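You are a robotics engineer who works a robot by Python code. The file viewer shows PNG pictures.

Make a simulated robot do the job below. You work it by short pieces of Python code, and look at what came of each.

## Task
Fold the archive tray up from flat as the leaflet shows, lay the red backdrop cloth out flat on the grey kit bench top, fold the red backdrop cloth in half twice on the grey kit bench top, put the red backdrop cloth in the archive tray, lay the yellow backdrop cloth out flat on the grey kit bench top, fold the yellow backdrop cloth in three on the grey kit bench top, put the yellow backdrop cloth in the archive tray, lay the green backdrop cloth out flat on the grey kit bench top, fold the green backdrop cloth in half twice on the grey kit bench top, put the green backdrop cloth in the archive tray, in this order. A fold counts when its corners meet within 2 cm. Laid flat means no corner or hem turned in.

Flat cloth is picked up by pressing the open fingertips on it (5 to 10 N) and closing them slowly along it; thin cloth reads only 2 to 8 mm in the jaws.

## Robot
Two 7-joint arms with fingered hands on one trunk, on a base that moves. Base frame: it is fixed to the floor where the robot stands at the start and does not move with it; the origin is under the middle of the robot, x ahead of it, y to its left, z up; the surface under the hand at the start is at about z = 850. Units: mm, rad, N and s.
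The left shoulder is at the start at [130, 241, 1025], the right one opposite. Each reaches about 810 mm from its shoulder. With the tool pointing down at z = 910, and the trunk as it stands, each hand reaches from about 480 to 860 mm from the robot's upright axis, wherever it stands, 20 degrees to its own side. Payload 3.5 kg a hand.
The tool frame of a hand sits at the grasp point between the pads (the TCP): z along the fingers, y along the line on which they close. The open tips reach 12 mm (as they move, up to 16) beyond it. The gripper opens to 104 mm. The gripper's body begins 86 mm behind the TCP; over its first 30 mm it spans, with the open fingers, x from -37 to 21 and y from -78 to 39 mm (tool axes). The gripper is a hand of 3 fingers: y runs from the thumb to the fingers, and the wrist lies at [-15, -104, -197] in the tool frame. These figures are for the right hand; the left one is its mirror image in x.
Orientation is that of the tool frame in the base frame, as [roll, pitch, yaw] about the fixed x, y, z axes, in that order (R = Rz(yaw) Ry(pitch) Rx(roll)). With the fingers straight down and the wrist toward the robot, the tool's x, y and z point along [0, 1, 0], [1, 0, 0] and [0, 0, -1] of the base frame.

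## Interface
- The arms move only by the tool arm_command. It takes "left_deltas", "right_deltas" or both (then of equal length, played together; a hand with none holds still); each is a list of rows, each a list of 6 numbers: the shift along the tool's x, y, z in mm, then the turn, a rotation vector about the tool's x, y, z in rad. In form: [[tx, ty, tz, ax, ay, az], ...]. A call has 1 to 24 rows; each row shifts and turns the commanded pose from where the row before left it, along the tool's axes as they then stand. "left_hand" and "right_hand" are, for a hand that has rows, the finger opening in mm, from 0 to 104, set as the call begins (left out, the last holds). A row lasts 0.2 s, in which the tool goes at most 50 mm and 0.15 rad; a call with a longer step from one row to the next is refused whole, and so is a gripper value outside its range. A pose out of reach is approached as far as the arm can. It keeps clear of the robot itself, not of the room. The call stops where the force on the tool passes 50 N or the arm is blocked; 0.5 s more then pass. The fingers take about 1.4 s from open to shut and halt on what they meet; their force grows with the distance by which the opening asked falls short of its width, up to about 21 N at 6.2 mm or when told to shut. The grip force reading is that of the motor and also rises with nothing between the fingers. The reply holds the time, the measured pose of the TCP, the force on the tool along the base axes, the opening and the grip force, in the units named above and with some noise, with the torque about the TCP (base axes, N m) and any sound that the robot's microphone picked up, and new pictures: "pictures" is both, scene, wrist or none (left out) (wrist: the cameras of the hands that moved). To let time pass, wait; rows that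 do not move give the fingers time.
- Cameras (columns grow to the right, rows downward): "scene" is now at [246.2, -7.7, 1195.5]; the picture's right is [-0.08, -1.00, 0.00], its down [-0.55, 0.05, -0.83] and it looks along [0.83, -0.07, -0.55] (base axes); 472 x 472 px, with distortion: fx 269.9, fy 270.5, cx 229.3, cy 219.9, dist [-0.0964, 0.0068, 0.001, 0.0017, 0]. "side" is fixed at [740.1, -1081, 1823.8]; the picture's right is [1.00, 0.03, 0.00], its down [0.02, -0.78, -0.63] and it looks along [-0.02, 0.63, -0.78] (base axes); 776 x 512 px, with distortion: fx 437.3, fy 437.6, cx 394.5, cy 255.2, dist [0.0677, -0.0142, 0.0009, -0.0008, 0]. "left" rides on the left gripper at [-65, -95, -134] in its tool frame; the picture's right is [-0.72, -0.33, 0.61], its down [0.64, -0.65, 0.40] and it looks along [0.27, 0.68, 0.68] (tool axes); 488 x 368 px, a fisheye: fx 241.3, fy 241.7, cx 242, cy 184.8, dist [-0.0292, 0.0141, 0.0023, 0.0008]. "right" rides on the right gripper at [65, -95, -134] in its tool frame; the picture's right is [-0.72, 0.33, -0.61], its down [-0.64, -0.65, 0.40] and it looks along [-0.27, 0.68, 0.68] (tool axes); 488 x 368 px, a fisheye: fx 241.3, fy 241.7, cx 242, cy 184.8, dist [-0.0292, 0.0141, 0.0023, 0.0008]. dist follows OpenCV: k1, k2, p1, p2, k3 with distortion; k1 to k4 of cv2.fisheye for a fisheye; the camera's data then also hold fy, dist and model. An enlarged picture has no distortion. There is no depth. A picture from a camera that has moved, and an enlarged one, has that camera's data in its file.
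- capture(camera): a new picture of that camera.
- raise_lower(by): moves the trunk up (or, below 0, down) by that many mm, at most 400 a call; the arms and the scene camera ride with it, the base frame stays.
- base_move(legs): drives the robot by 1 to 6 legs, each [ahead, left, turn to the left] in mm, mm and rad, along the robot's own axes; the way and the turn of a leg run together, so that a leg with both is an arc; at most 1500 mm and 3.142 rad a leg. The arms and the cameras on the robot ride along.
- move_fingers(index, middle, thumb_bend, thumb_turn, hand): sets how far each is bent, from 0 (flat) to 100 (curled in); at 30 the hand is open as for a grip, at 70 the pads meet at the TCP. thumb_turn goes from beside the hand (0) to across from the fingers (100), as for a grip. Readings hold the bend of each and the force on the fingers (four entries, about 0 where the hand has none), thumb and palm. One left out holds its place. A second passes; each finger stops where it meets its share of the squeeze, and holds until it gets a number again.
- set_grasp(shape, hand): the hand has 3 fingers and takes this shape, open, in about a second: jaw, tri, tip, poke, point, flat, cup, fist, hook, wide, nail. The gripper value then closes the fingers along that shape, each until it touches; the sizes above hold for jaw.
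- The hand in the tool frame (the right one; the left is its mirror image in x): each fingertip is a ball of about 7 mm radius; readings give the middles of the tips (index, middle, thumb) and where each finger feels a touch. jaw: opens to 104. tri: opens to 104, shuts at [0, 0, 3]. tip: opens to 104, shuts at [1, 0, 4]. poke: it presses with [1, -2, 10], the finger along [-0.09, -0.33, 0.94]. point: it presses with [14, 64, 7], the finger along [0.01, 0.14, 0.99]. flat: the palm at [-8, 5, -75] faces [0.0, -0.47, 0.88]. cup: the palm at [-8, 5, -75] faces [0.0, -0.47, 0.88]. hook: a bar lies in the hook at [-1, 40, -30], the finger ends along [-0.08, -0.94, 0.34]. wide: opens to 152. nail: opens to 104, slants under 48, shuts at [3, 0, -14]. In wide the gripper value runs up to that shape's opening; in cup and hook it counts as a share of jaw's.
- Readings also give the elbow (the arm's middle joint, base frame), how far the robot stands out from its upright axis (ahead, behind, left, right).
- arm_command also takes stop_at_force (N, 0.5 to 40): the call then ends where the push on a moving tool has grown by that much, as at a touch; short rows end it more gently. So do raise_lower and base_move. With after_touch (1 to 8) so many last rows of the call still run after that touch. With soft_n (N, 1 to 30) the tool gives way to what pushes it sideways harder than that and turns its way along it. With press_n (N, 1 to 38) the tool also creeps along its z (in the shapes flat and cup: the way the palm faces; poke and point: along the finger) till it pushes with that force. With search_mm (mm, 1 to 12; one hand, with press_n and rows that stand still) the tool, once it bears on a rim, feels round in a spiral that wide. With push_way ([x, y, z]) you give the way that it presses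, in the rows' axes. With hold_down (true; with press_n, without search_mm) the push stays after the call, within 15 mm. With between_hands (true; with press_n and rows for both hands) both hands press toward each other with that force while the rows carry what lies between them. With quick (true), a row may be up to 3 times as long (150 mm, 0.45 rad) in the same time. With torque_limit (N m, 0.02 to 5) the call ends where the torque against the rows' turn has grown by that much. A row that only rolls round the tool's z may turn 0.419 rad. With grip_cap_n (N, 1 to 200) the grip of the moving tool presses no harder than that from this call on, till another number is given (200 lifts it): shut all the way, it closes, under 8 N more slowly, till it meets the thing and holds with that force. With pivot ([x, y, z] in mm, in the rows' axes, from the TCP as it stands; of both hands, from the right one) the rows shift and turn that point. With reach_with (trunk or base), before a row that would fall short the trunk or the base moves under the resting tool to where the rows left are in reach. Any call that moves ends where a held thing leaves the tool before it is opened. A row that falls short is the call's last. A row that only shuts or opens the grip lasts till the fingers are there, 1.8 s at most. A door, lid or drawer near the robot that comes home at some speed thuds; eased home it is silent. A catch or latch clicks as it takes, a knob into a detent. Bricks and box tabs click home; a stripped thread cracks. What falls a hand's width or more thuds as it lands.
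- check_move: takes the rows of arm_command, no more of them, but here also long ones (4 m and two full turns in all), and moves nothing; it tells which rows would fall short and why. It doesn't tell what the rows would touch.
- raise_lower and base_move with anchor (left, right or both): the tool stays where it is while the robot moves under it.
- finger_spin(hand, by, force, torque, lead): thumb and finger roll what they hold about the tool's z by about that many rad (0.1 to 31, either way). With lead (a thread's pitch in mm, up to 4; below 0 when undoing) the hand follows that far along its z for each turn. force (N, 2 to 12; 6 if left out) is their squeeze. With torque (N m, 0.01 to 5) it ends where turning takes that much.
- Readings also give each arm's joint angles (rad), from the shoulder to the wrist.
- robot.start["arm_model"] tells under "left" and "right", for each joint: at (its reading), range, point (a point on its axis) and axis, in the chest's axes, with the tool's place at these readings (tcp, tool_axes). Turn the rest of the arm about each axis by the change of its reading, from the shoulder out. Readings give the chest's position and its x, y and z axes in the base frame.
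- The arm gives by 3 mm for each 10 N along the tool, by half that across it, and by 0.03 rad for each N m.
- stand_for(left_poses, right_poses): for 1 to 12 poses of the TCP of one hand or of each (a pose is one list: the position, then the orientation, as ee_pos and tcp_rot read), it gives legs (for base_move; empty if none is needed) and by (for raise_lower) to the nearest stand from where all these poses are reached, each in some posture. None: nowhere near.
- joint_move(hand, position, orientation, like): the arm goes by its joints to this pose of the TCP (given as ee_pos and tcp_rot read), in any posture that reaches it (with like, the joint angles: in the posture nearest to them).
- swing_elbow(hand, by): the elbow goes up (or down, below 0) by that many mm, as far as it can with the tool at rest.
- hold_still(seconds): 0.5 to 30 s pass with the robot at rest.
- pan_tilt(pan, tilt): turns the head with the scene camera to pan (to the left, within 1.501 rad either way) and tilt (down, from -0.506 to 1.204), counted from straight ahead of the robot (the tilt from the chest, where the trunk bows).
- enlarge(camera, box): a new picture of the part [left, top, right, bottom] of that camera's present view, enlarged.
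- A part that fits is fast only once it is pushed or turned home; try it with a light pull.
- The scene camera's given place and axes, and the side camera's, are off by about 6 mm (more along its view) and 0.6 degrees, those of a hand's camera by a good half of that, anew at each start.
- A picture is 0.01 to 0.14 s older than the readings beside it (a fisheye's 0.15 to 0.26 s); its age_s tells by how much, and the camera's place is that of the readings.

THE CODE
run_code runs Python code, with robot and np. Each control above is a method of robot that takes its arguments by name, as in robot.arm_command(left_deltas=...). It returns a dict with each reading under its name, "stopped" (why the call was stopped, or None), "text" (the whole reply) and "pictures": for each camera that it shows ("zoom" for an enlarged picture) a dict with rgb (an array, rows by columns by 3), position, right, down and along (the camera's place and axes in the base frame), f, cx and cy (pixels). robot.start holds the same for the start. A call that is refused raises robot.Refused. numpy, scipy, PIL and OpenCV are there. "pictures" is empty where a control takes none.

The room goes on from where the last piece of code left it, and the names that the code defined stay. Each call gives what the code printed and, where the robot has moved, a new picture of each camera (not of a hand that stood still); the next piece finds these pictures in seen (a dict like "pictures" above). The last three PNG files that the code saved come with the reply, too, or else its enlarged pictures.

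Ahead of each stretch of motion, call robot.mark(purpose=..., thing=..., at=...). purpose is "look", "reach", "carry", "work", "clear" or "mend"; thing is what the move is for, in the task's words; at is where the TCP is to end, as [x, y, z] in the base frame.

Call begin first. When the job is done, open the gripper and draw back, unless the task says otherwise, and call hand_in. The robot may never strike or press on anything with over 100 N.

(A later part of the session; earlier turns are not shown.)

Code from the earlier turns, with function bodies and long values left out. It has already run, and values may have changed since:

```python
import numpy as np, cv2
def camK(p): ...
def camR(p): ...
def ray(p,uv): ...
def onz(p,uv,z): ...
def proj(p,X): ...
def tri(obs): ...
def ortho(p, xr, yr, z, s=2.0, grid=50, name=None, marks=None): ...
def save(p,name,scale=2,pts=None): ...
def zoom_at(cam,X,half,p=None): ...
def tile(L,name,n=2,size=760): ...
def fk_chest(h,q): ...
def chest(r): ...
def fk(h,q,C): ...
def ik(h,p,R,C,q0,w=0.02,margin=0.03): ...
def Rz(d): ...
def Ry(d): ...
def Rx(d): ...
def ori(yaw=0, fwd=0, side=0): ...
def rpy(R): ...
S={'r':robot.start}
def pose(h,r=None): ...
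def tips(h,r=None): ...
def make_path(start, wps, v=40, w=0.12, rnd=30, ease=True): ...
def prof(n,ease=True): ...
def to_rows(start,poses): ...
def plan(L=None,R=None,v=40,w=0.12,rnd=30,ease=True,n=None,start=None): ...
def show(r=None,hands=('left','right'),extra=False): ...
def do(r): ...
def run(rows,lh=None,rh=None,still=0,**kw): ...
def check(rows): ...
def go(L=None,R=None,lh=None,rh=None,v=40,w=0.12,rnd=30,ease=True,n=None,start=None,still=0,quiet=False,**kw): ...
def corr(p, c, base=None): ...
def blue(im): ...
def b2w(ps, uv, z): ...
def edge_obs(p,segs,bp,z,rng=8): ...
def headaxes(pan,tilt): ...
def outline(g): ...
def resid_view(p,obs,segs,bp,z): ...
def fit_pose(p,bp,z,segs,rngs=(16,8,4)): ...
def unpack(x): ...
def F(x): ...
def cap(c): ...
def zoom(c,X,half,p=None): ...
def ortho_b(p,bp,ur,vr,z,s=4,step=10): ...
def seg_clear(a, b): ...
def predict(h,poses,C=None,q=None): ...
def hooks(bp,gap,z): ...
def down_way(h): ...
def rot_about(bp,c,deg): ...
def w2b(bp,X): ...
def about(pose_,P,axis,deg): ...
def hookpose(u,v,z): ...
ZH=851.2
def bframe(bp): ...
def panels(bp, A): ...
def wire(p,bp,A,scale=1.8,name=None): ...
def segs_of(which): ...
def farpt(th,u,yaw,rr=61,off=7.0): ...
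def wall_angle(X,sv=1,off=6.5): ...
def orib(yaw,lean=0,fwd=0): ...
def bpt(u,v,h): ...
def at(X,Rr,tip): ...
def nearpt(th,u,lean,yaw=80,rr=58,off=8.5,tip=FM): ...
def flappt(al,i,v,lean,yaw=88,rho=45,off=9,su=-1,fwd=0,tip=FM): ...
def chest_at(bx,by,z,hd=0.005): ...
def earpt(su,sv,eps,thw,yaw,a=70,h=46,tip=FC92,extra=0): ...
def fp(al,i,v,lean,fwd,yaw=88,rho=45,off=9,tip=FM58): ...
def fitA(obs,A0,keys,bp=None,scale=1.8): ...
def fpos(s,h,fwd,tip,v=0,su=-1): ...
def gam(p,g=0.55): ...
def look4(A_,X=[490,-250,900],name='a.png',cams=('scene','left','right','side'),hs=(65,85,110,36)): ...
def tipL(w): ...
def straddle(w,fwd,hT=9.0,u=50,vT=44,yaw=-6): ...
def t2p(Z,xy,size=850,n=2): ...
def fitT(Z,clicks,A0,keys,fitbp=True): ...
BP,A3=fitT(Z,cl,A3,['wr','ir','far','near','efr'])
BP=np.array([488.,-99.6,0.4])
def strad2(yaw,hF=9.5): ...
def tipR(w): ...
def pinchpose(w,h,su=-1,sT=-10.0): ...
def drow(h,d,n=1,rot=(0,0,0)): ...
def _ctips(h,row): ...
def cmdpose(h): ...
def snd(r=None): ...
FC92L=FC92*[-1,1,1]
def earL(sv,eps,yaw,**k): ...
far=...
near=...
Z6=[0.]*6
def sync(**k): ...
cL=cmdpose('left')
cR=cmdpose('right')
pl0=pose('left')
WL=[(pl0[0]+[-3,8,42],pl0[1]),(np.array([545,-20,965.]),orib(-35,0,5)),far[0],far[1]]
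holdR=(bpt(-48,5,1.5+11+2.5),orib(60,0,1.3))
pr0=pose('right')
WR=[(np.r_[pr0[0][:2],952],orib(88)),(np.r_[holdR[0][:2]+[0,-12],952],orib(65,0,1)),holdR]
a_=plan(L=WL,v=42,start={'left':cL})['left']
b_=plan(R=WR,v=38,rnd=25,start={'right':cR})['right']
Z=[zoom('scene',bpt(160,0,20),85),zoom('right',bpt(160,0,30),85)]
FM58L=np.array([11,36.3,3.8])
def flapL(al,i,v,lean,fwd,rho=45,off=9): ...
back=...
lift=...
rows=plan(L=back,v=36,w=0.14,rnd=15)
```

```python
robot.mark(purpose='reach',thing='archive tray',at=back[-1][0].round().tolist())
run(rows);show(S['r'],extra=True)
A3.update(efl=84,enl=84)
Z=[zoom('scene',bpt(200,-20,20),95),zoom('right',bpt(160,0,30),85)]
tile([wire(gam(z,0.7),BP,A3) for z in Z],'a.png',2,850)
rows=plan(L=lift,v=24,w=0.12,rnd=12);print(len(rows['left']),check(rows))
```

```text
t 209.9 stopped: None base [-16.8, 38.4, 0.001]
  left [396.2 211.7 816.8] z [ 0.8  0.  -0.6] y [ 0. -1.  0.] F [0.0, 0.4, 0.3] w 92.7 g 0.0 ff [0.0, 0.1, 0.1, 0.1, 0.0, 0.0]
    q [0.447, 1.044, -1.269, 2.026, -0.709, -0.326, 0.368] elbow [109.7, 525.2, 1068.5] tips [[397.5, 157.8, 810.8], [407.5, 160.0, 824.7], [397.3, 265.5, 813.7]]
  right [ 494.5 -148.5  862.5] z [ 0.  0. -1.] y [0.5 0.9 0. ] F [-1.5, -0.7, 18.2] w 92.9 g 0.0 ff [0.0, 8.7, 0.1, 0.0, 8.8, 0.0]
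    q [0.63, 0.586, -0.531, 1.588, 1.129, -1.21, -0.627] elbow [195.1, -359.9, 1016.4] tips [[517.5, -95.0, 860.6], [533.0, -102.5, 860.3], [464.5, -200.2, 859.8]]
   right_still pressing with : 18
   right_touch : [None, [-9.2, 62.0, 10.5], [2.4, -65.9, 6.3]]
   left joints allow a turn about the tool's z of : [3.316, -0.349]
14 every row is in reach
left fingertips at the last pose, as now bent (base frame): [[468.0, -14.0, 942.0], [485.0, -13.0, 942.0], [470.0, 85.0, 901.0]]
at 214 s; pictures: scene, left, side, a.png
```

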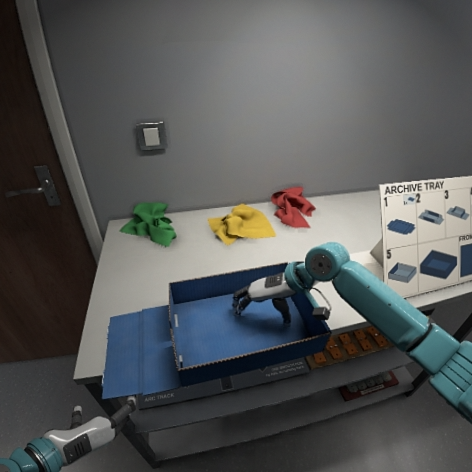

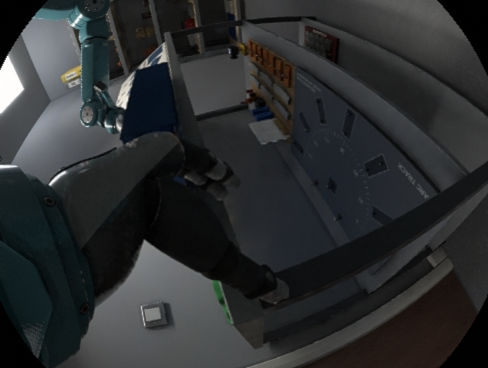

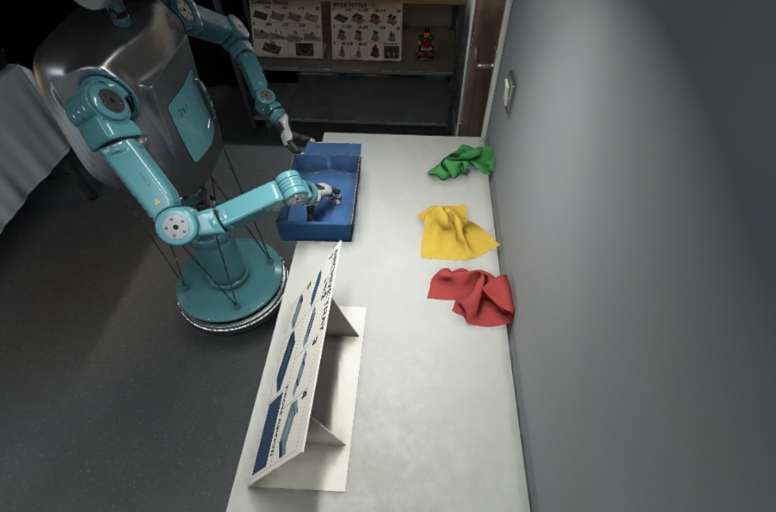

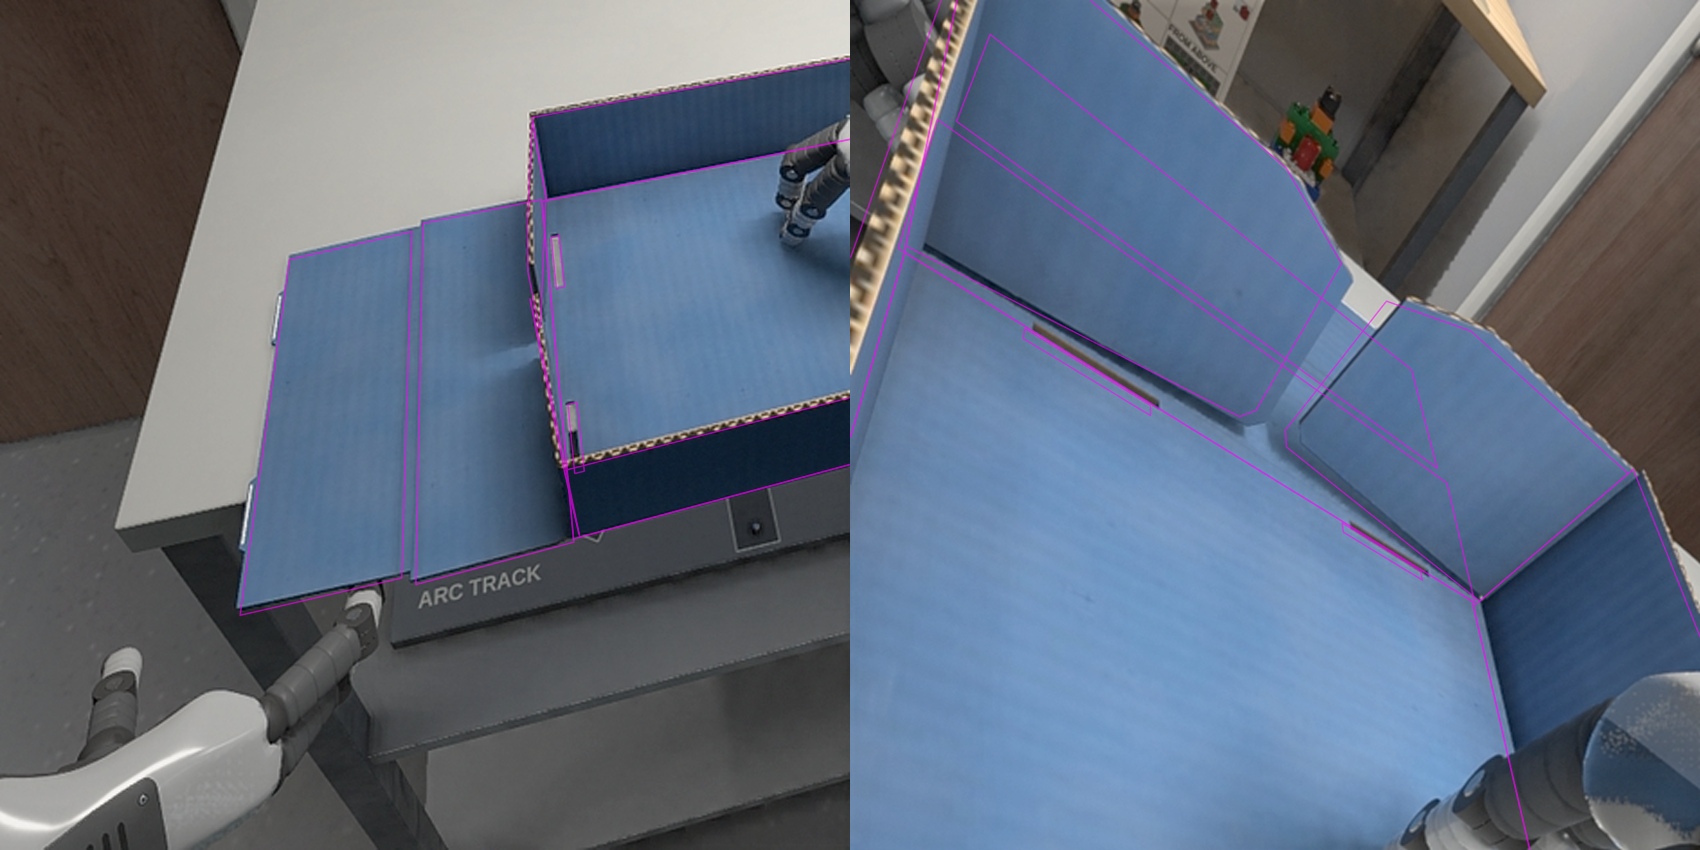

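```python
robot.mark(purpose='work',thing='archive tray',at=lift[-1][0].round().tolist())
go(L=lift,lh=58,v=20,w=0.10,rnd=12);show(S['r'],extra=True)
A3.update(efl=90,enl=90,wl=90,il=92)
Z=[zoom('scene',bpt(140,0,50),85),zoom('right',bpt(130,0,50),95),zoom('left',bpt(140,-20,50),110),zoom('side',bpt(140,0,50),36)]
tile([wire(gam(z,0.7),BP,A3) for z in Z],'a.png',2,850)
```

```text
t 219.0 stopped: None base [-16.7, 38.4, 0.001]
  left [474.   36.  926.9] z [ 0.  -0.4 -0.9] y [ 0.  -0.9  0.4] F [-0.2, 1.7, 2.8] w 58.5 g 0.0 ff [0.0, 2.7, 0.1, 0.0, 0.0, 0.1]
   left_touch : [None, [6.9, 35.2, 11.4], None]
   right_still pressing with : 18
   right_touch : [None, [-9.1, 61.5, 11.3], [2.0, -65.1, 7.1]]
   left joints allow a turn about the tool's z of : [4.887, -3.665]
t 219.0 stopped: None base [-16.7, 38.4, 0.001]
  left [474.   36.  926.9] z [ 0.  -0.4 -0.9] y [ 0.  -0.9  0.4] F [-0.2, 1.7, 2.8] w 58.5 g 0.0 ff [0.0, 2.7, 0.1, 0.0, 0.0, 0.1]
    q [1.749, 0.391, -2.286, 1.429, 0.318, 0.517, 1.117] elbow [329.6, 373.6, 1234.7] tips [[469.5, -1.1, 938.8], [486.2, 1.8, 938.2], [472.0, 68.4, 909.7]]
  right [ 494.9 -148.5  862.6] z [ 0.  0. -1.] y [0.5 0.9 0. ] F [-2.4, -2.3, 17.9] w 92.3 g 0.1 ff [0.0, 8.5, 0.0, 0.1, 8.7, 0.0]
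    q [0.63, 0.586, -0.532, 1.588, 1.127, -1.21, -0.625] elbow [194.4, -359.9, 1021.2] tips [[518.0, -95.0, 860.6], [533.4, -102.6, 860.4], [465.6, -199.5, 860.6]]
   left_touch : [None, [6.9, 35.2, 11.4], None]
   right_still pressing with : 18
   right_touch : [None, [-9.1, 61.5, 11.3], [2.0, -65.1, 7.1]]
   left joints allow a turn about the tool's z of : [4.887, -3.665]
at 224 s; pictures: scene, left, side, a.png
```

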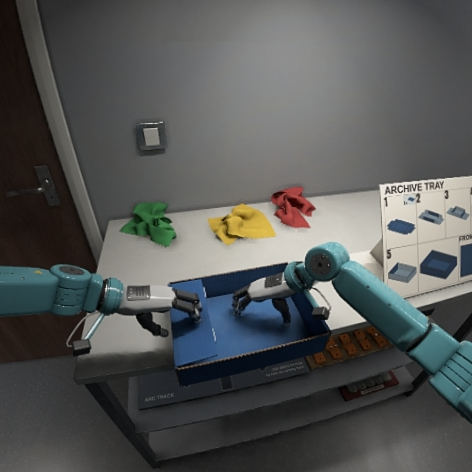

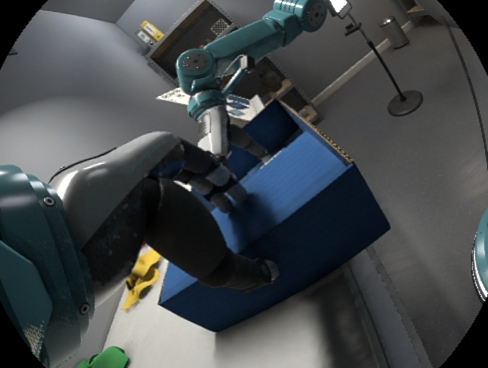

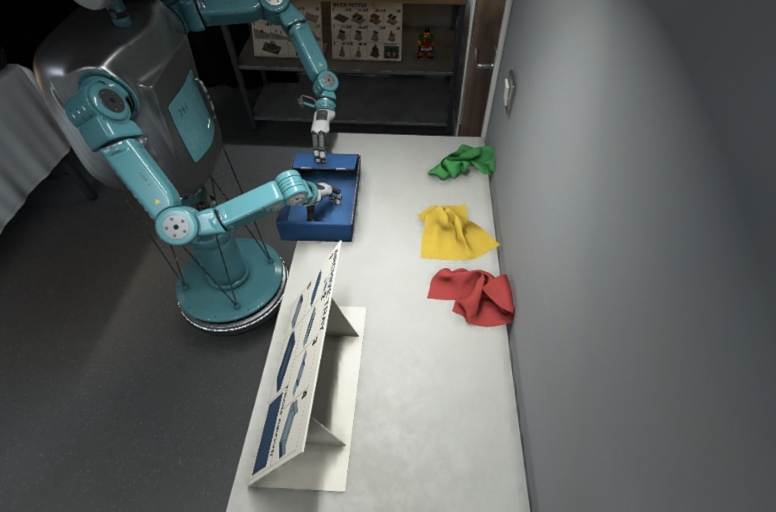

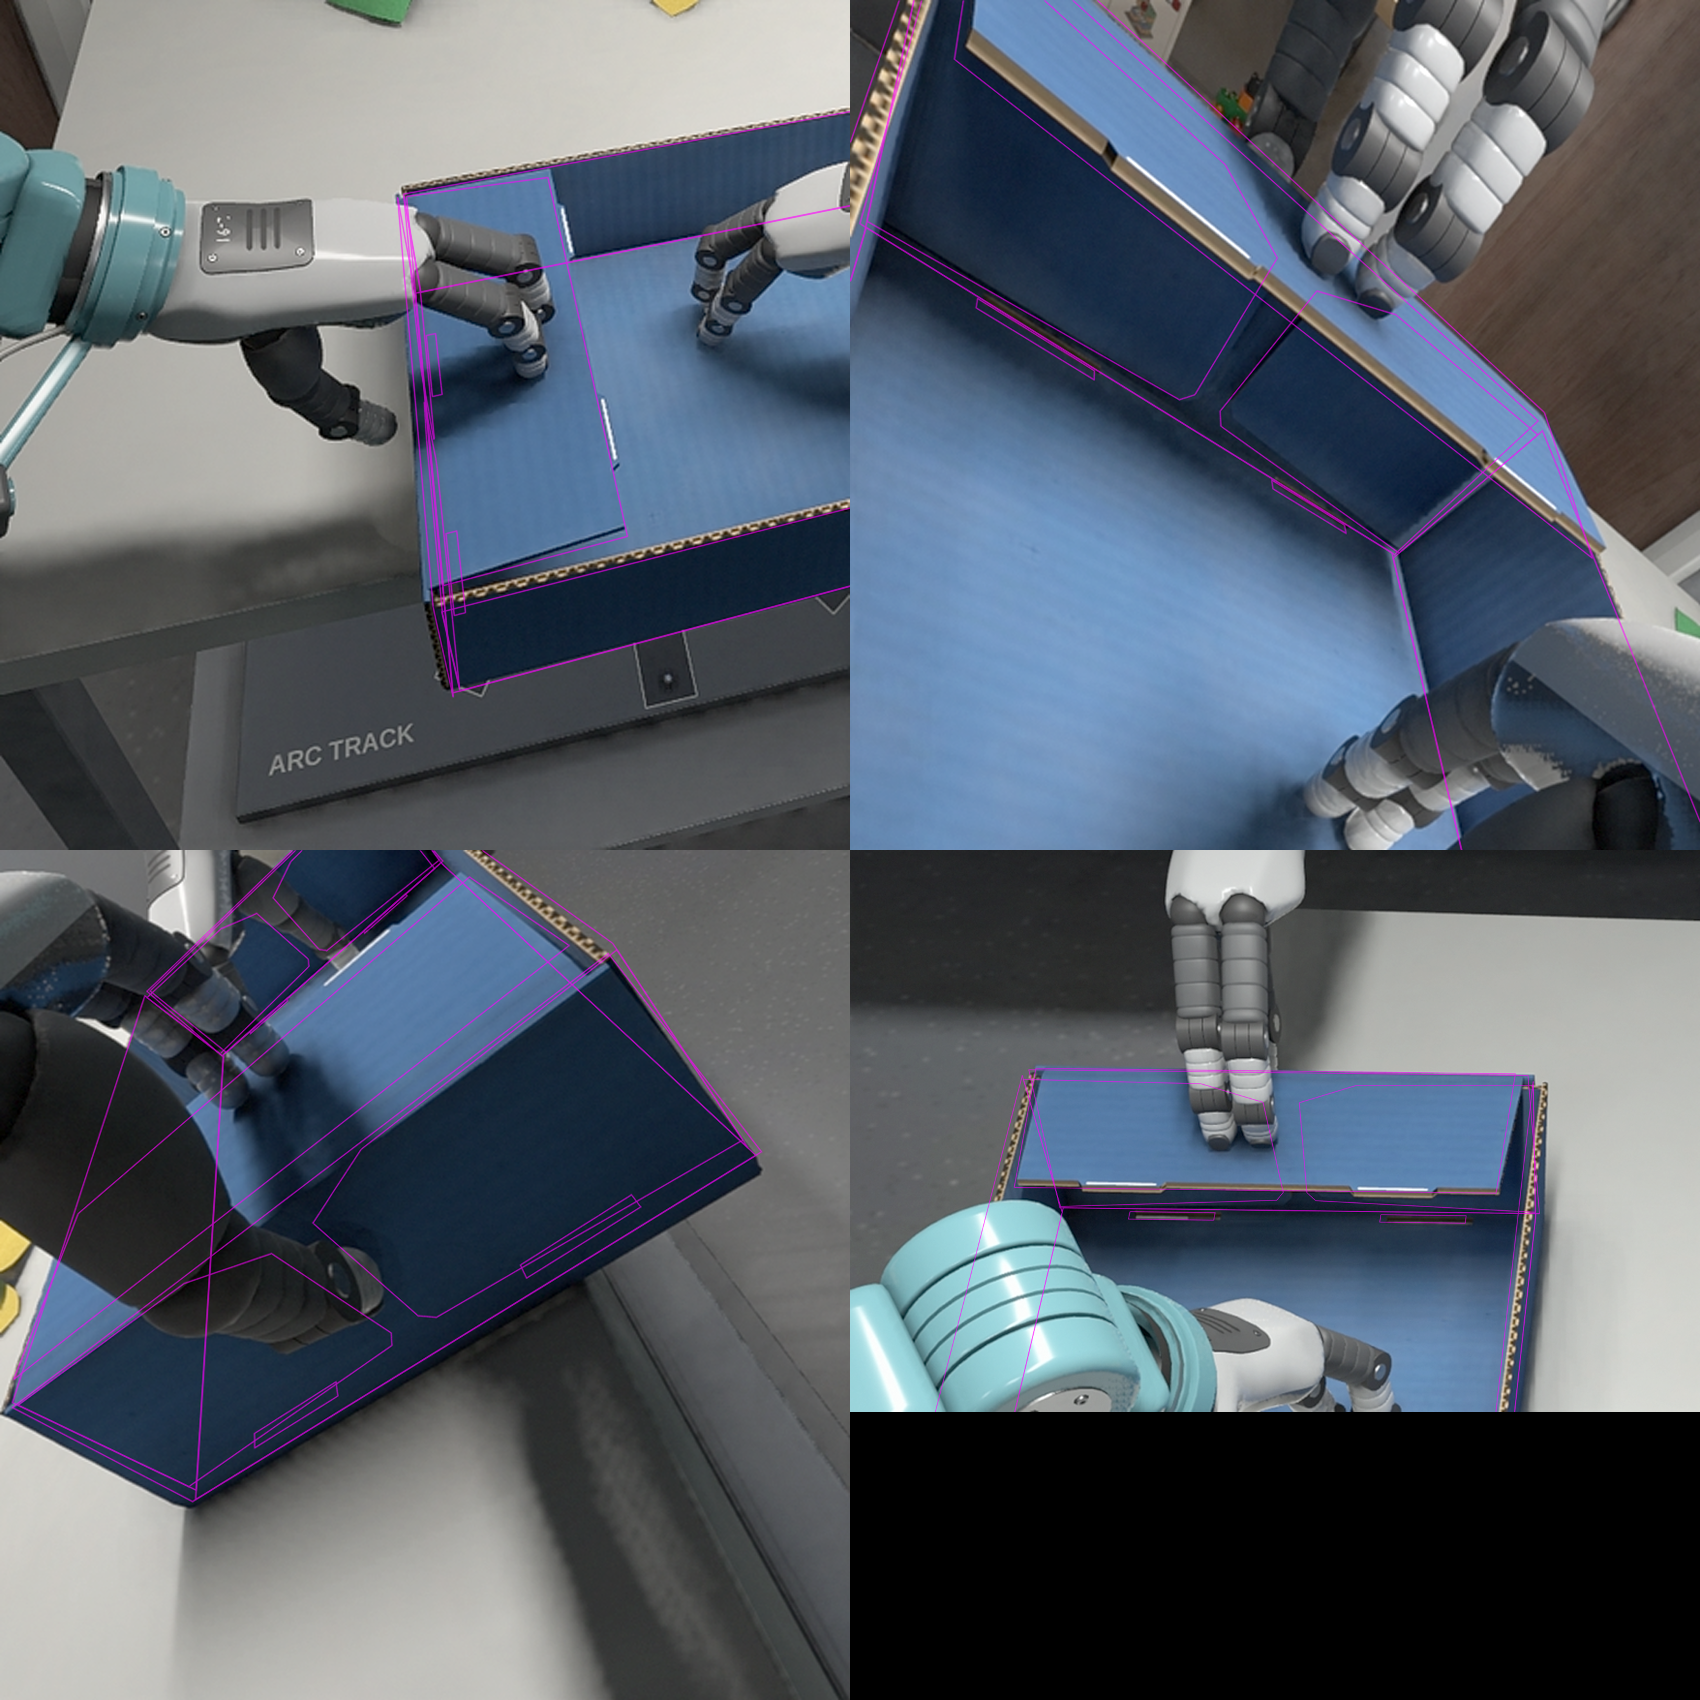

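```python
F52L=tipL(52)[1]
roll=[fpos(54,73,14,F52L,su=1),fpos(56,58,6,F52L,su=1),fpos(56.5,46,0,F52L,su=1)]
robot.mark(purpose='work',thing='archive tray',at=pinchpose(20,13,su=1)[0].round().tolist())
go(L=roll,lh=52,v=12,w=0.08,rnd=8)
print(S['r']['left_finger forces'],S['r']['left_contact_force'])
if max(S['r']['left_finger forces'])<9:
    go(L=[pinchpose(39,34,su=1)],lh=39,n=3)
    go(L=[pinchpose(27,22,su=1)],lh=27,n=3)
A3.update(il=160)
Z=[zoom('scene',bpt(140,0,50),70),zoom('right',bpt(140,0,30),80)]
tile([gam(z,0.6) for z in Z],'a.png',2,850)
```

```text
t 226.9 stopped: None base [-16.7, 38.4, 0.001]
  left [482.9  27.5 902.6] z [-0.  0. -1.] y [ 0. -1. -0.] F [-0.7, -0.8, 2.9] w 52.4 g 0.0 ff [0.2, 2.9, 0.0, 0.1, 0.0, 0.1]
   left_touch : [None, [14.3, 33.3, 11.3], None]
   right_still pressing with : 18
   right_touch : [None, [-8.0, 61.9, 11.4], [3.7, -65.0, 6.7]]
   left joints allow a turn about the tool's z of : [0.873, -0.349]
[0.2, 2.9, 0.0, 0.1, 0.0, 0.1] [-0.7, -0.8, 2.9]
t 228.4 stopped: None base [-16.7, 38.4, 0.001]
  left [486.2  36.3 887.4] z [-0.  0. -1.] y [ 0. -1. -0.] F [-1.0, -1.2, 3.0] w 42.9 g 4.7 ff [3.1, 0.2, 0.0, 0.0, 1.7, 0.1]
   left_touch : [[-6.0, 24.0, 7.2], None, [-1.6, -18.3, 2.4]]
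   right_still pressing with : 18
   right_touch : [None, [-9.7, 62.1, 11.2], [2.4, -65.3, 7.9]]
   left joints allow a turn about the tool's z of : [0.698, -0.349]
t 230.0 stopped: None base [-16.8, 38.5, 0.001]
  left [486.4  40.4 879.1] z [-0. -0. -1.] y [ 0. -1.  0.] F [-3.0, 5.1, 8.8] w 27.9 g 14.3 ff [7.2, 1.2, 0.0, 0.0, 12.2, 0.0]
   left_touch : [[-6.3, 13.9, 5.1], [11.1, 14.1, 4.8], [0.4, -13.3, 1.8]]
   right_still pressing with : 18
   right_touch : [None, [-8.0, 62.5, 11.7], [2.6, -65.6, 6.7]]
   left joints allow a turn about the tool's z of : [0.698, -0.349]
at 232 s; pictures: scene, left, side, a.png
```

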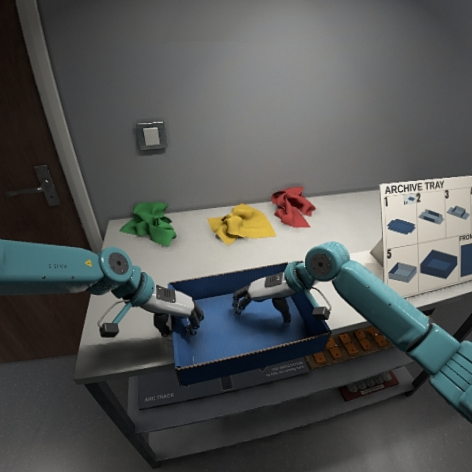

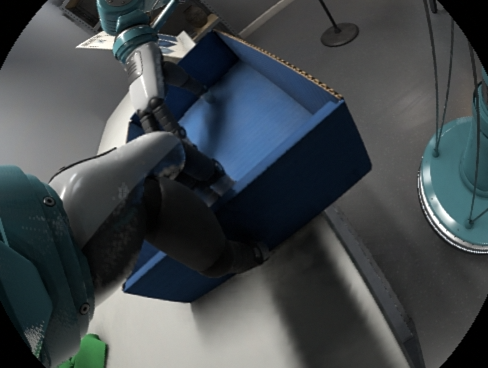

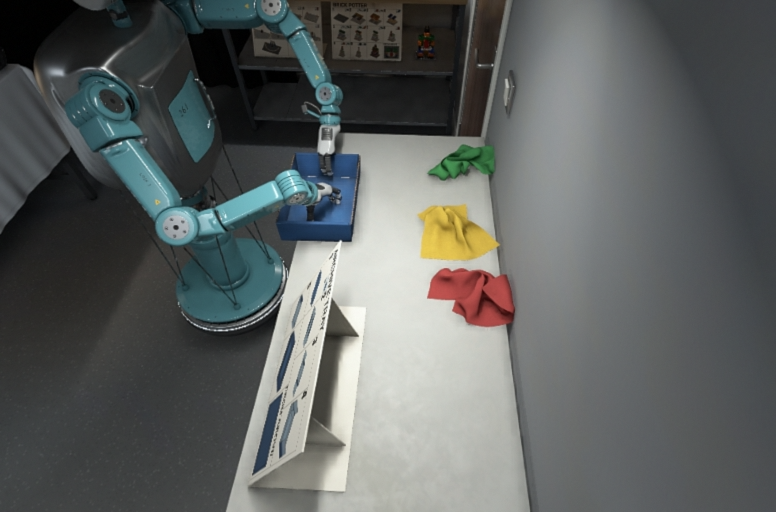

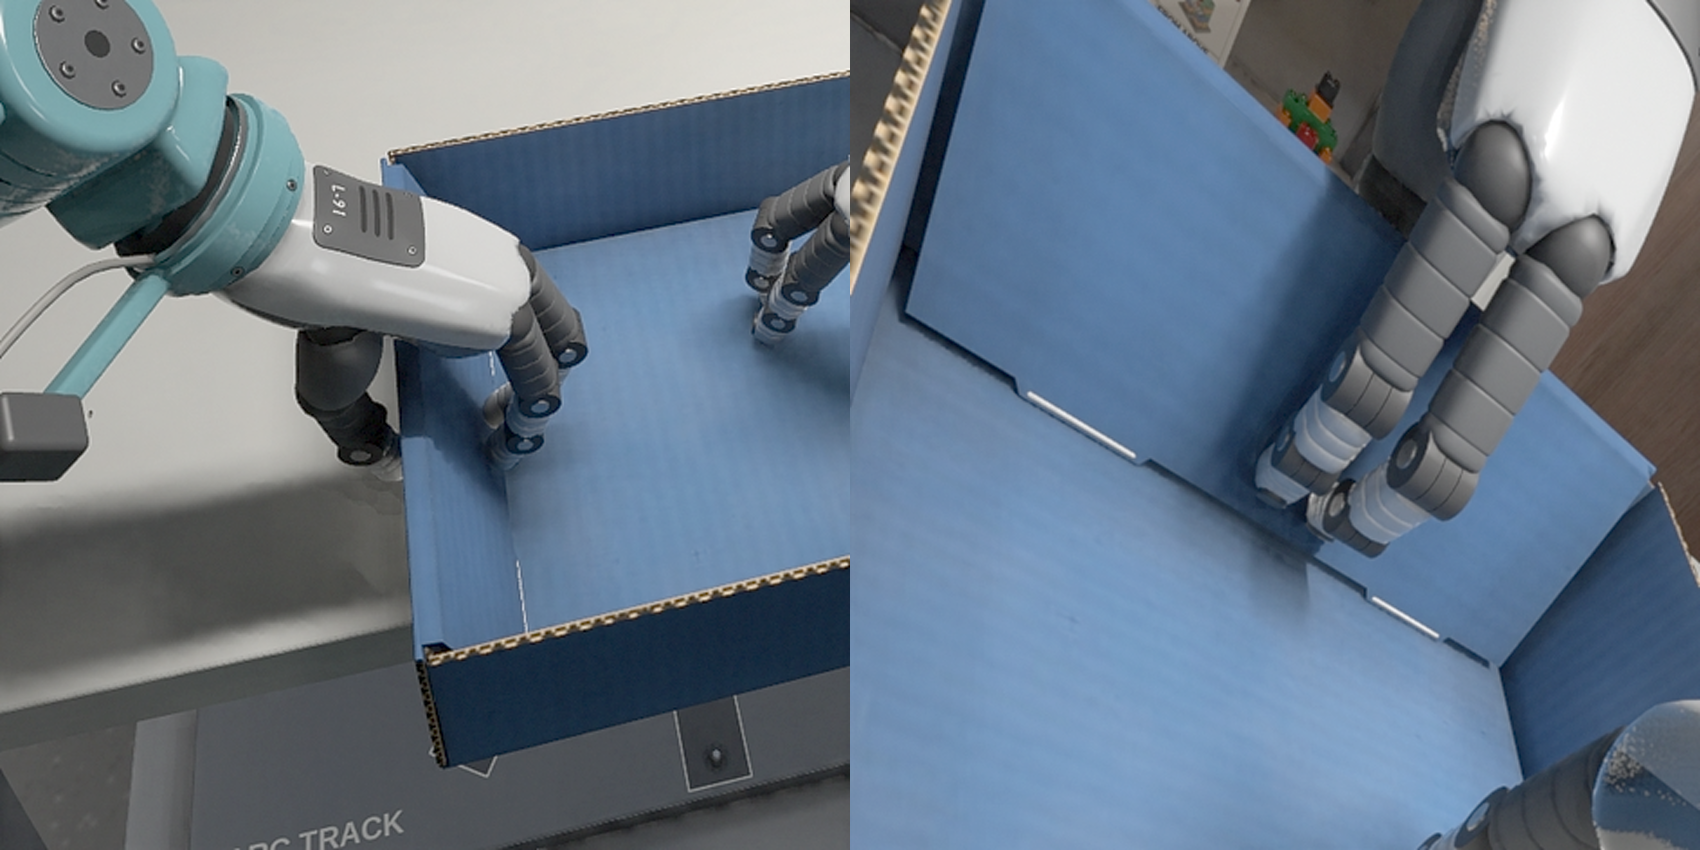

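```python
cL=cmdpose('left')
go(L=[(np.array([487,40.6,865.8]),orib(-90))],lh=31,n=3,start={'left':cL})
do(robot.arm_command(right_deltas=[Z6]*2,press_n=33,hold_down=True,push_way=down_way('right')))
robot.mark(purpose='work',thing='archive tray',at=[487,49,868])
rw=[Z6]+drow('left',[0,9,5],7,rot=(-np.radians(7),0,0))+[Z6]*2
do(robot.arm_command(left_deltas=rw,left_hand=0,stop_at_force=26))
show(S['r'],extra=True);snd()
```

```text
t 237.0 stopped: None base [-16.8, 38.4, 0.001]
  left [486.   39.8 868. ] z [ 0. -0. -1.] y [ 0. -1.  0.] F [0.5, -1.2, 1.8] w 30.7 g 0.0 ff [1.1, 0.7, 0.0, 0.1, 0.0, 0.0]
   left_touch : [[-5.5, 18.2, 5.9], [11.5, 19.3, 6.3], None]
   right_still pressing with : 18
   right_touch : [None, [-8.5, 61.8, 12.0], [4.1, -64.8, 6.5]]
   left joints allow a turn about the tool's z of : [0.698, -0.349]
t 241.3 stopped: None base [-16.8, 38.4, 0.001]
  left [485.3  50.3 867.8] z [ 0.  -0.1 -1. ] y [ 0.  -1.   0.1] F [0.8, -1.3, -7.6] w 18.3 g 21.1 ff [8.6, 3.8, 0.0, 0.0, 12.9, 0.0]
    q [1.621, 0.304, -2.155, 1.255, -0.459, 0.536, 1.756] elbow [333.6, 345.3, 1199.8] tips [[480.6, 34.9, 866.4], [496.5, 34.2, 866.4], [485.2, 60.8, 865.8]]
  right [ 495.5 -148.2  862.6] z [ 0.  0. -1.] y [0.5 0.9 0. ] F [-4.4, -2.6, 36.2] w 92.1 g 0.0 ff [0.0, 16.9, 0.0, 0.0, 17.6, 0.1]
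    q [0.632, 0.585, -0.532, 1.585, 1.126, -1.204, -0.63] elbow [199.5, -356.0, 1020.7] tips [[518.6, -94.7, 860.8], [534.9, -102.9, 860.9], [466.0, -200.4, 860.1]]
   left_mean force : [1.03, -1.51, -7.08]
   left_touch : [[-4.9, 10.0, 3.3], [11.1, 11.3, 2.8], [0.1, -5.1, 2.2]]
   right_mean force : [-5.32, -1.97, 34.11]
   right_still pressing with : 33
   right_touch : [None, [-7.7, 61.0, 10.8], [4.4, -65.8, 6.9]]
   left joints allow a turn about the tool's z of : [0.873, -3.491]
[]
at 242 s; pictures: scene, left, side
```

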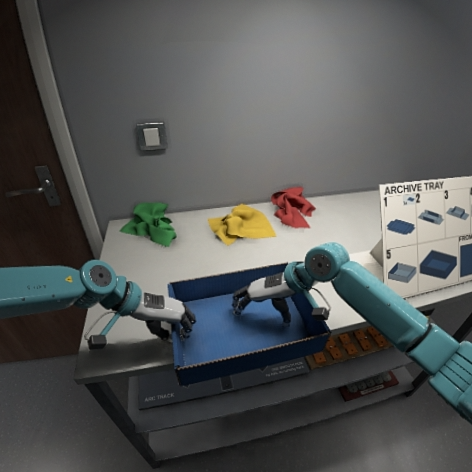

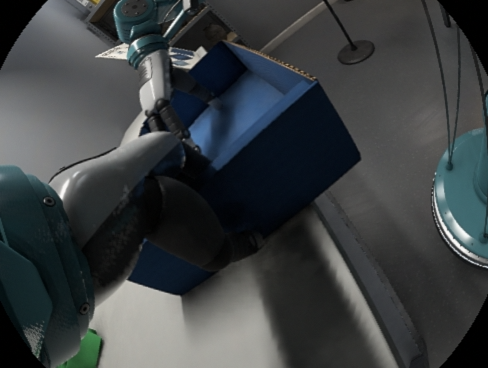

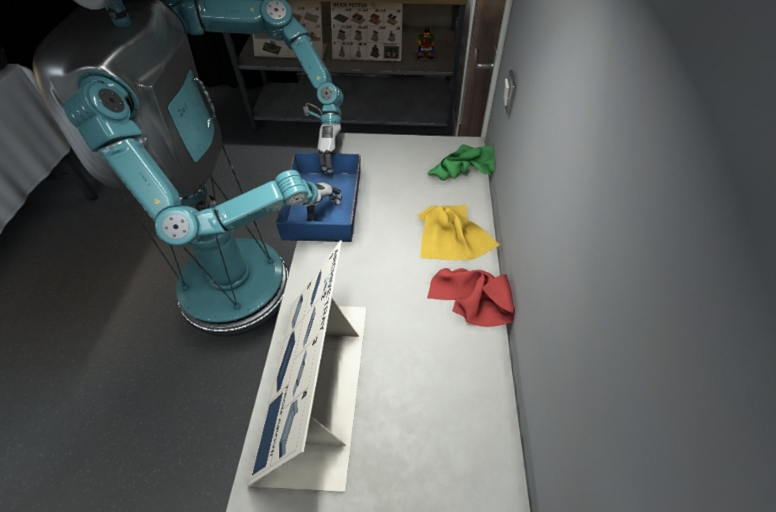

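```python
do(robot.arm_command(left_deltas=drow('left',[0,5,2.5],4)+[Z6]*2,stop_at_force=24))
show(S['r'],extra=True);snd()
Z=[zoom('scene',bpt(140,0,50),70),zoom('right',bpt(140,0,30),80)]
tile([gam(z,0.6) for z in Z],'a.png',2,850)
```

```text
t 245.1 stopped: None base [-16.7, 38.4, 0.001]
  left [486.1  54.2 870.6] z [ 0.  -0.1 -1. ] y [ 0.  -1.   0.1] F [2.3, -5.2, -11.4] w 10.4 g 21.1 ff [11.4, 6.7, 0.0, 0.0, 13.3, 0.0]
    q [1.632, 0.318, -2.155, 1.272, -0.459, 0.536, 1.756] elbow [335.4, 354.2, 1204.0] tips [[482.3, 42.8, 869.5], [497.3, 42.4, 868.8], [485.6, 60.9, 867.1]]
  right [ 495.7 -148.6  863.8] z [ 0.  0. -1.] y [0.5 0.9 0. ] F [-4.9, -3.2, 35.4] w 92.1 g 0.0 ff [0.0, 15.6, 0.1, 0.0, 19.8, 0.1]
    q [0.628, 0.586, -0.531, 1.588, 1.131, -1.203, -0.632] elbow [198.1, -355.4, 1020.3] tips [[518.7, -95.1, 862.2], [535.0, -103.2, 862.2], [466.8, -199.3, 860.7]]
   left_mean force : [2.68, -4.96, -12.37]
   left_touch : [[-4.2, 7.1, 1.6], [11.0, 6.7, 2.0], [-0.9, -1.6, 1.6]]
   right_mean force : [-5.52, -3.4, 35.18]
   right_still pressing with : 33
   right_touch : [None, [-7.6, 62.2, 12.3], [4.4, -66.0, 6.6]]
   left joints allow a turn about the tool's z of : [0.873, -3.491]
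[]
at 248 s; pictures: scene, left, side, a.png
```

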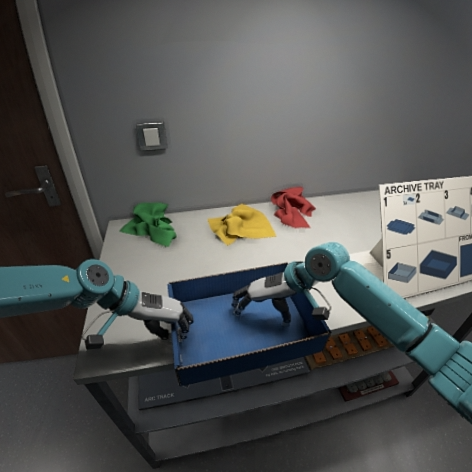

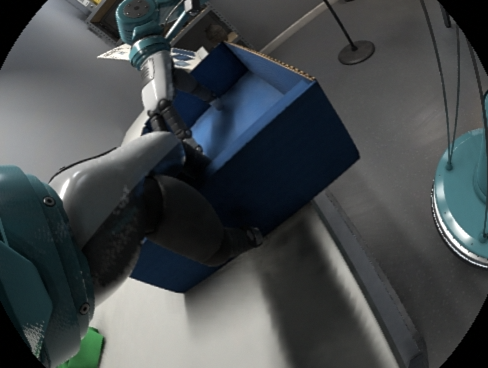

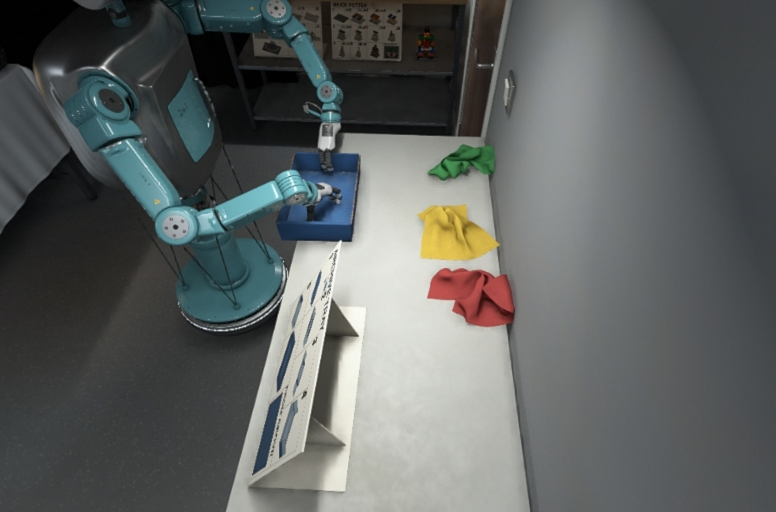

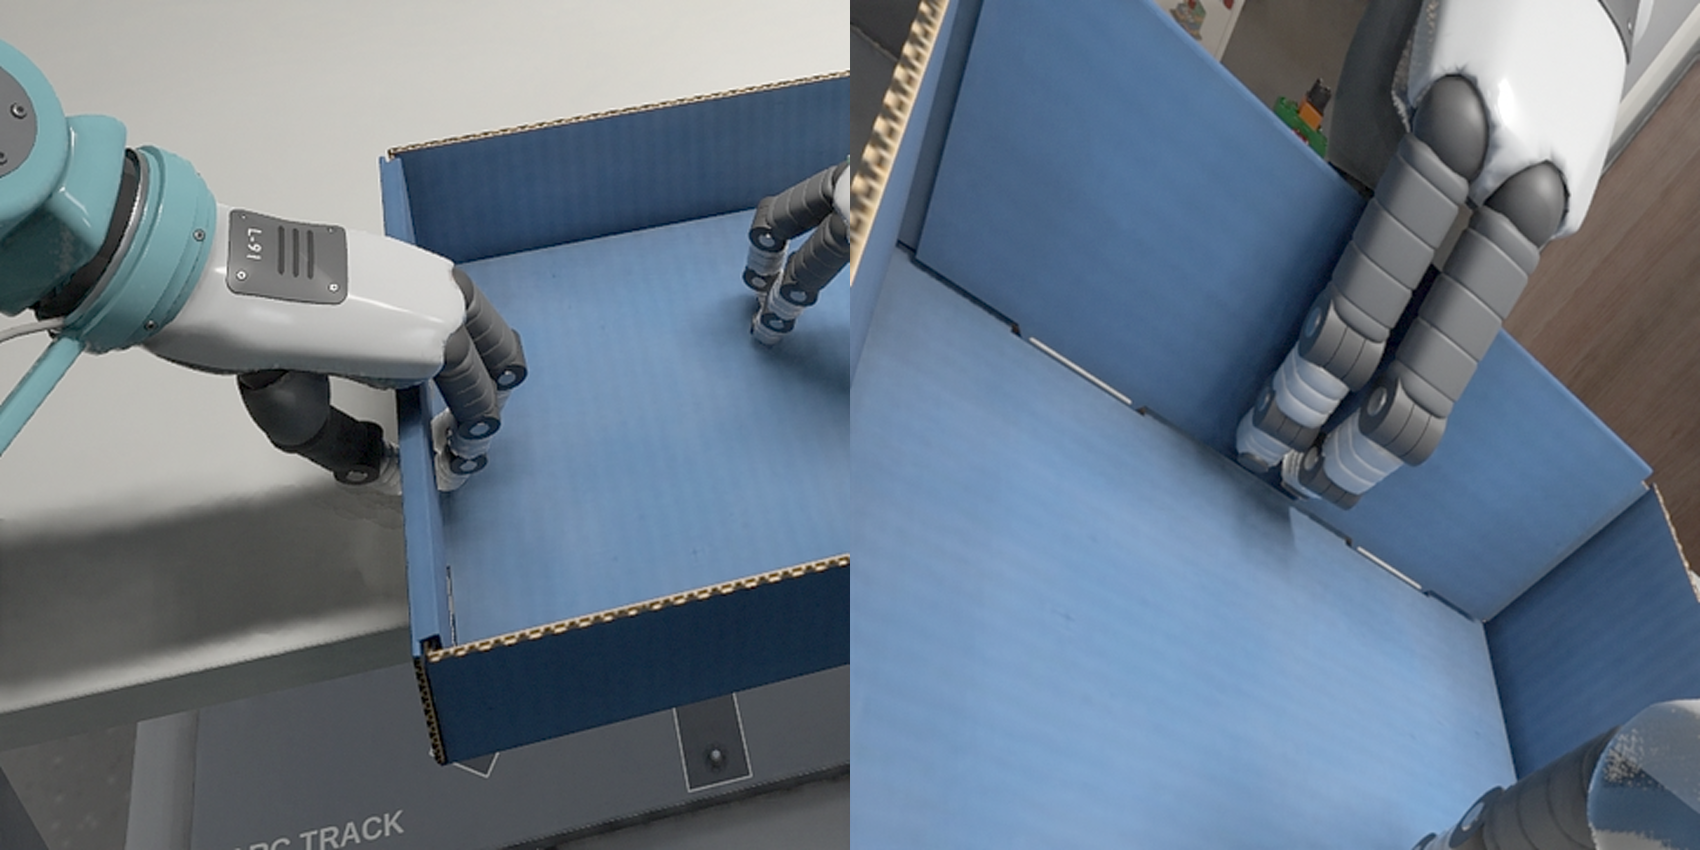

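```python
IDXR=np.array([6.3,58.5,3.0])
Rr=ori(55,12)
hov=at([545,47.8,929+7+4],Rr,IDXR)
cL=cmdpose('left');cR=cmdpose('right');pr0=pose('right')
a_=plan(L=[(np.array([486.6,51.6,865.5]),orib(-90,0,-1))],n=4,start={'left':cL})['left']
b_=plan(R=[(pr0[0]+[3,10,45],ori(58,5)),(hov[0]+[-10,-40,22],ori(56,11)),(hov[0]+[0,0,14],Rr),hov],v=36,rnd=25,start={'right':cR})['right']
rows=sync(left=(a_,0),right=(b_,2));print(check(rows))
robot.mark(purpose='reach',thing='archive tray',at=hov[0].round().tolist())
run(rows);show(S['r'],extra=True);snd()
```

```text
every row is in reach
left fingertips at the last pose, as now bent (base frame): [[482.0, 41.0, 862.0], [499.0, 40.0, 863.0], [487.0, 60.0, 863.0]]
right fingertips at the last pose, as now bent (base frame): [[545.0, 47.0, 940.0], [560.0, 38.0, 939.0], [484.0, -50.0, 918.0]]
t 255.5 stopped: None base [-16.7, 38.4, 0.001]
  left [487.1  51.2 868.5] z [ 0.  0. -1.] y [ 0. -1. -0.] F [-1.0, 0.2, 4.5] w 8.9 g 21.0 ff [10.1, 7.5, 0.0, 0.0, 17.5, 0.0]
    q [1.698, 0.22, -2.241, 1.25, -0.562, 0.539, 1.939] elbow [341.8, 322.0, 1221.9] tips [[481.0, 42.4, 865.0], [499.6, 41.4, 867.6], [487.5, 60.6, 865.5]]
  right [516.3  -1.  932.6] z [ 0.1  0.2 -1. ] y [0.6 0.8 0.2] F [-0.2, 0.2, 0.8] w 101.4 g 0.1 ff [0.1, 0.0, 0.0, 0.1, 0.0, 0.1]
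    q [0.735, 0.33, -0.628, 1.681, 0.869, -1.161, -0.258] elbow [235.0, -285.3, 1011.2] tips [[543.8, 49.7, 940.9], [559.3, 40.1, 940.9], [482.5, -48.7, 918.2]]
   left_touch : [[-5.9, 4.8, 2.8], [12.1, 5.7, 0.6], [-0.3, -3.7, 3.2]]
   left joints allow a turn about the tool's z of : [0.698, -0.349]
   right joints allow a turn about the tool's z of : [1.745, -1.92]
[]
at 256 s; pictures: scene, right, left, side
```

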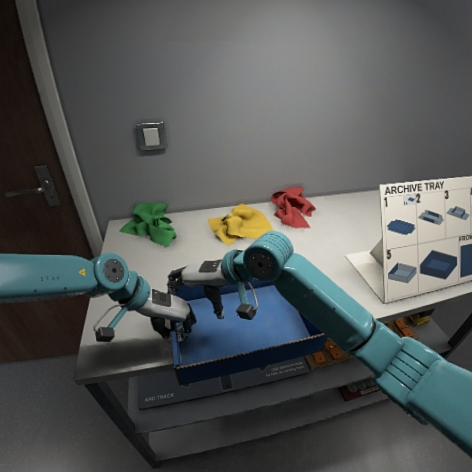

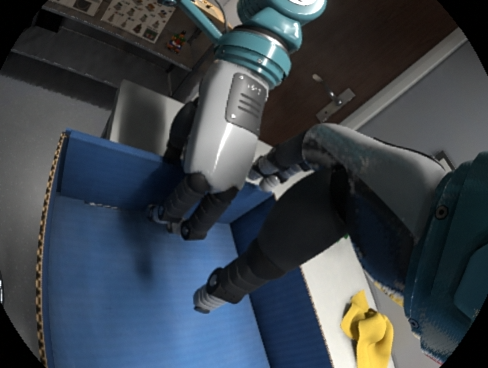

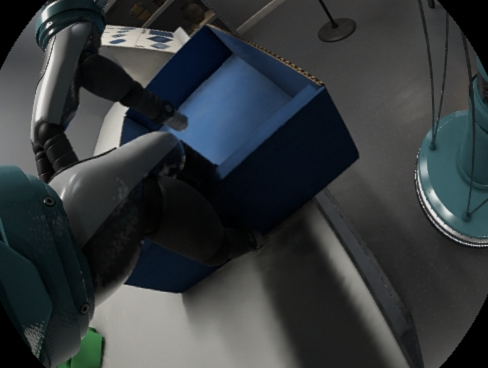

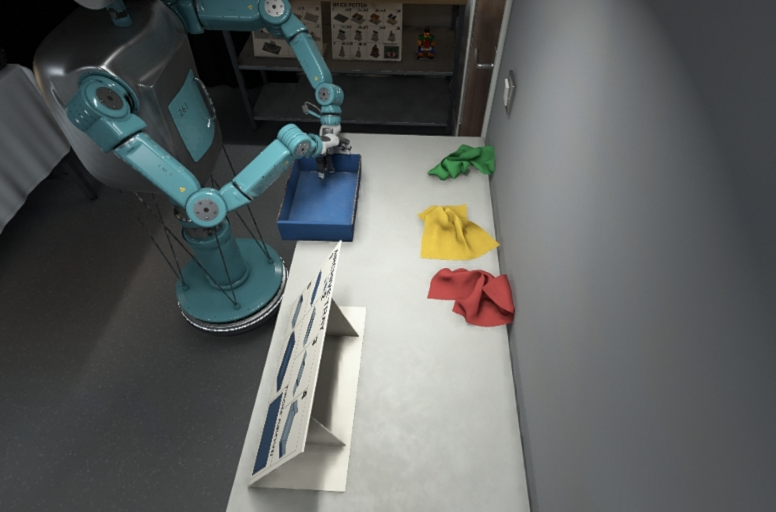

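```python
robot.mark(purpose='work',thing='archive tray',at=[517,-3,915])
do(robot.arm_command(right_deltas=drow('right',[0,-1.5,-5],1)+drow('right',[-2,-5,-21],7),stop_at_force=20))
show(S['r'],extra=True);snd()
Z=[zoom('right',bpt(147,-55,5),32),zoom('scene',bpt(147,-60,40),40)]
tile([gam(z,0.6) for z in Z],'a.png',2,850)
```

```text
t 257.7 stopped: None base [-16.7, 38.4, 0.001]
  left [488.2  52.  868. ] z [ 0.  0. -1.] y [ 0. -1. -0.] F [1.0, 1.4, 4.6] w 9.4 g 21.1 ff [9.9, 6.4, 0.1, 0.0, 17.6, 0.0]
    q [1.695, 0.218, -2.241, 1.239, -0.56, 0.546, 1.939] elbow [341.7, 322.2, 1219.6] tips [[482.1, 43.2, 864.6], [498.5, 41.8, 867.3], [488.6, 61.4, 865.0]]
  right [515.   -7.5 913.6] z [ 0.1  0.2 -1. ] y [0.6 0.8 0.2] F [-1.9, -2.2, 14.8] w 101.6 g 0.2 ff [19.0, 0.0, 0.1, 0.0, 0.1, 0.0]
    q [0.679, 0.353, -0.616, 1.667, 0.895, -1.072, -0.323] elbow [219.8, -292.4, 1004.1] tips [[544.8, 45.9, 928.5], [557.7, 33.4, 924.5], [481.7, -54.7, 896.7]]
   left_touch : [[-5.8, 4.8, 3.2], [10.7, 5.3, 1.1], [-0.1, -3.6, 1.5]]
   right_touch : [[6.2, 69.1, 3.9], None, None]
   right joints allow a turn about the tool's z of : [1.571, -1.92]
   heard : click, click
['heard: click, click']
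at 258 s; pictures: scene, right, side, a.png
```

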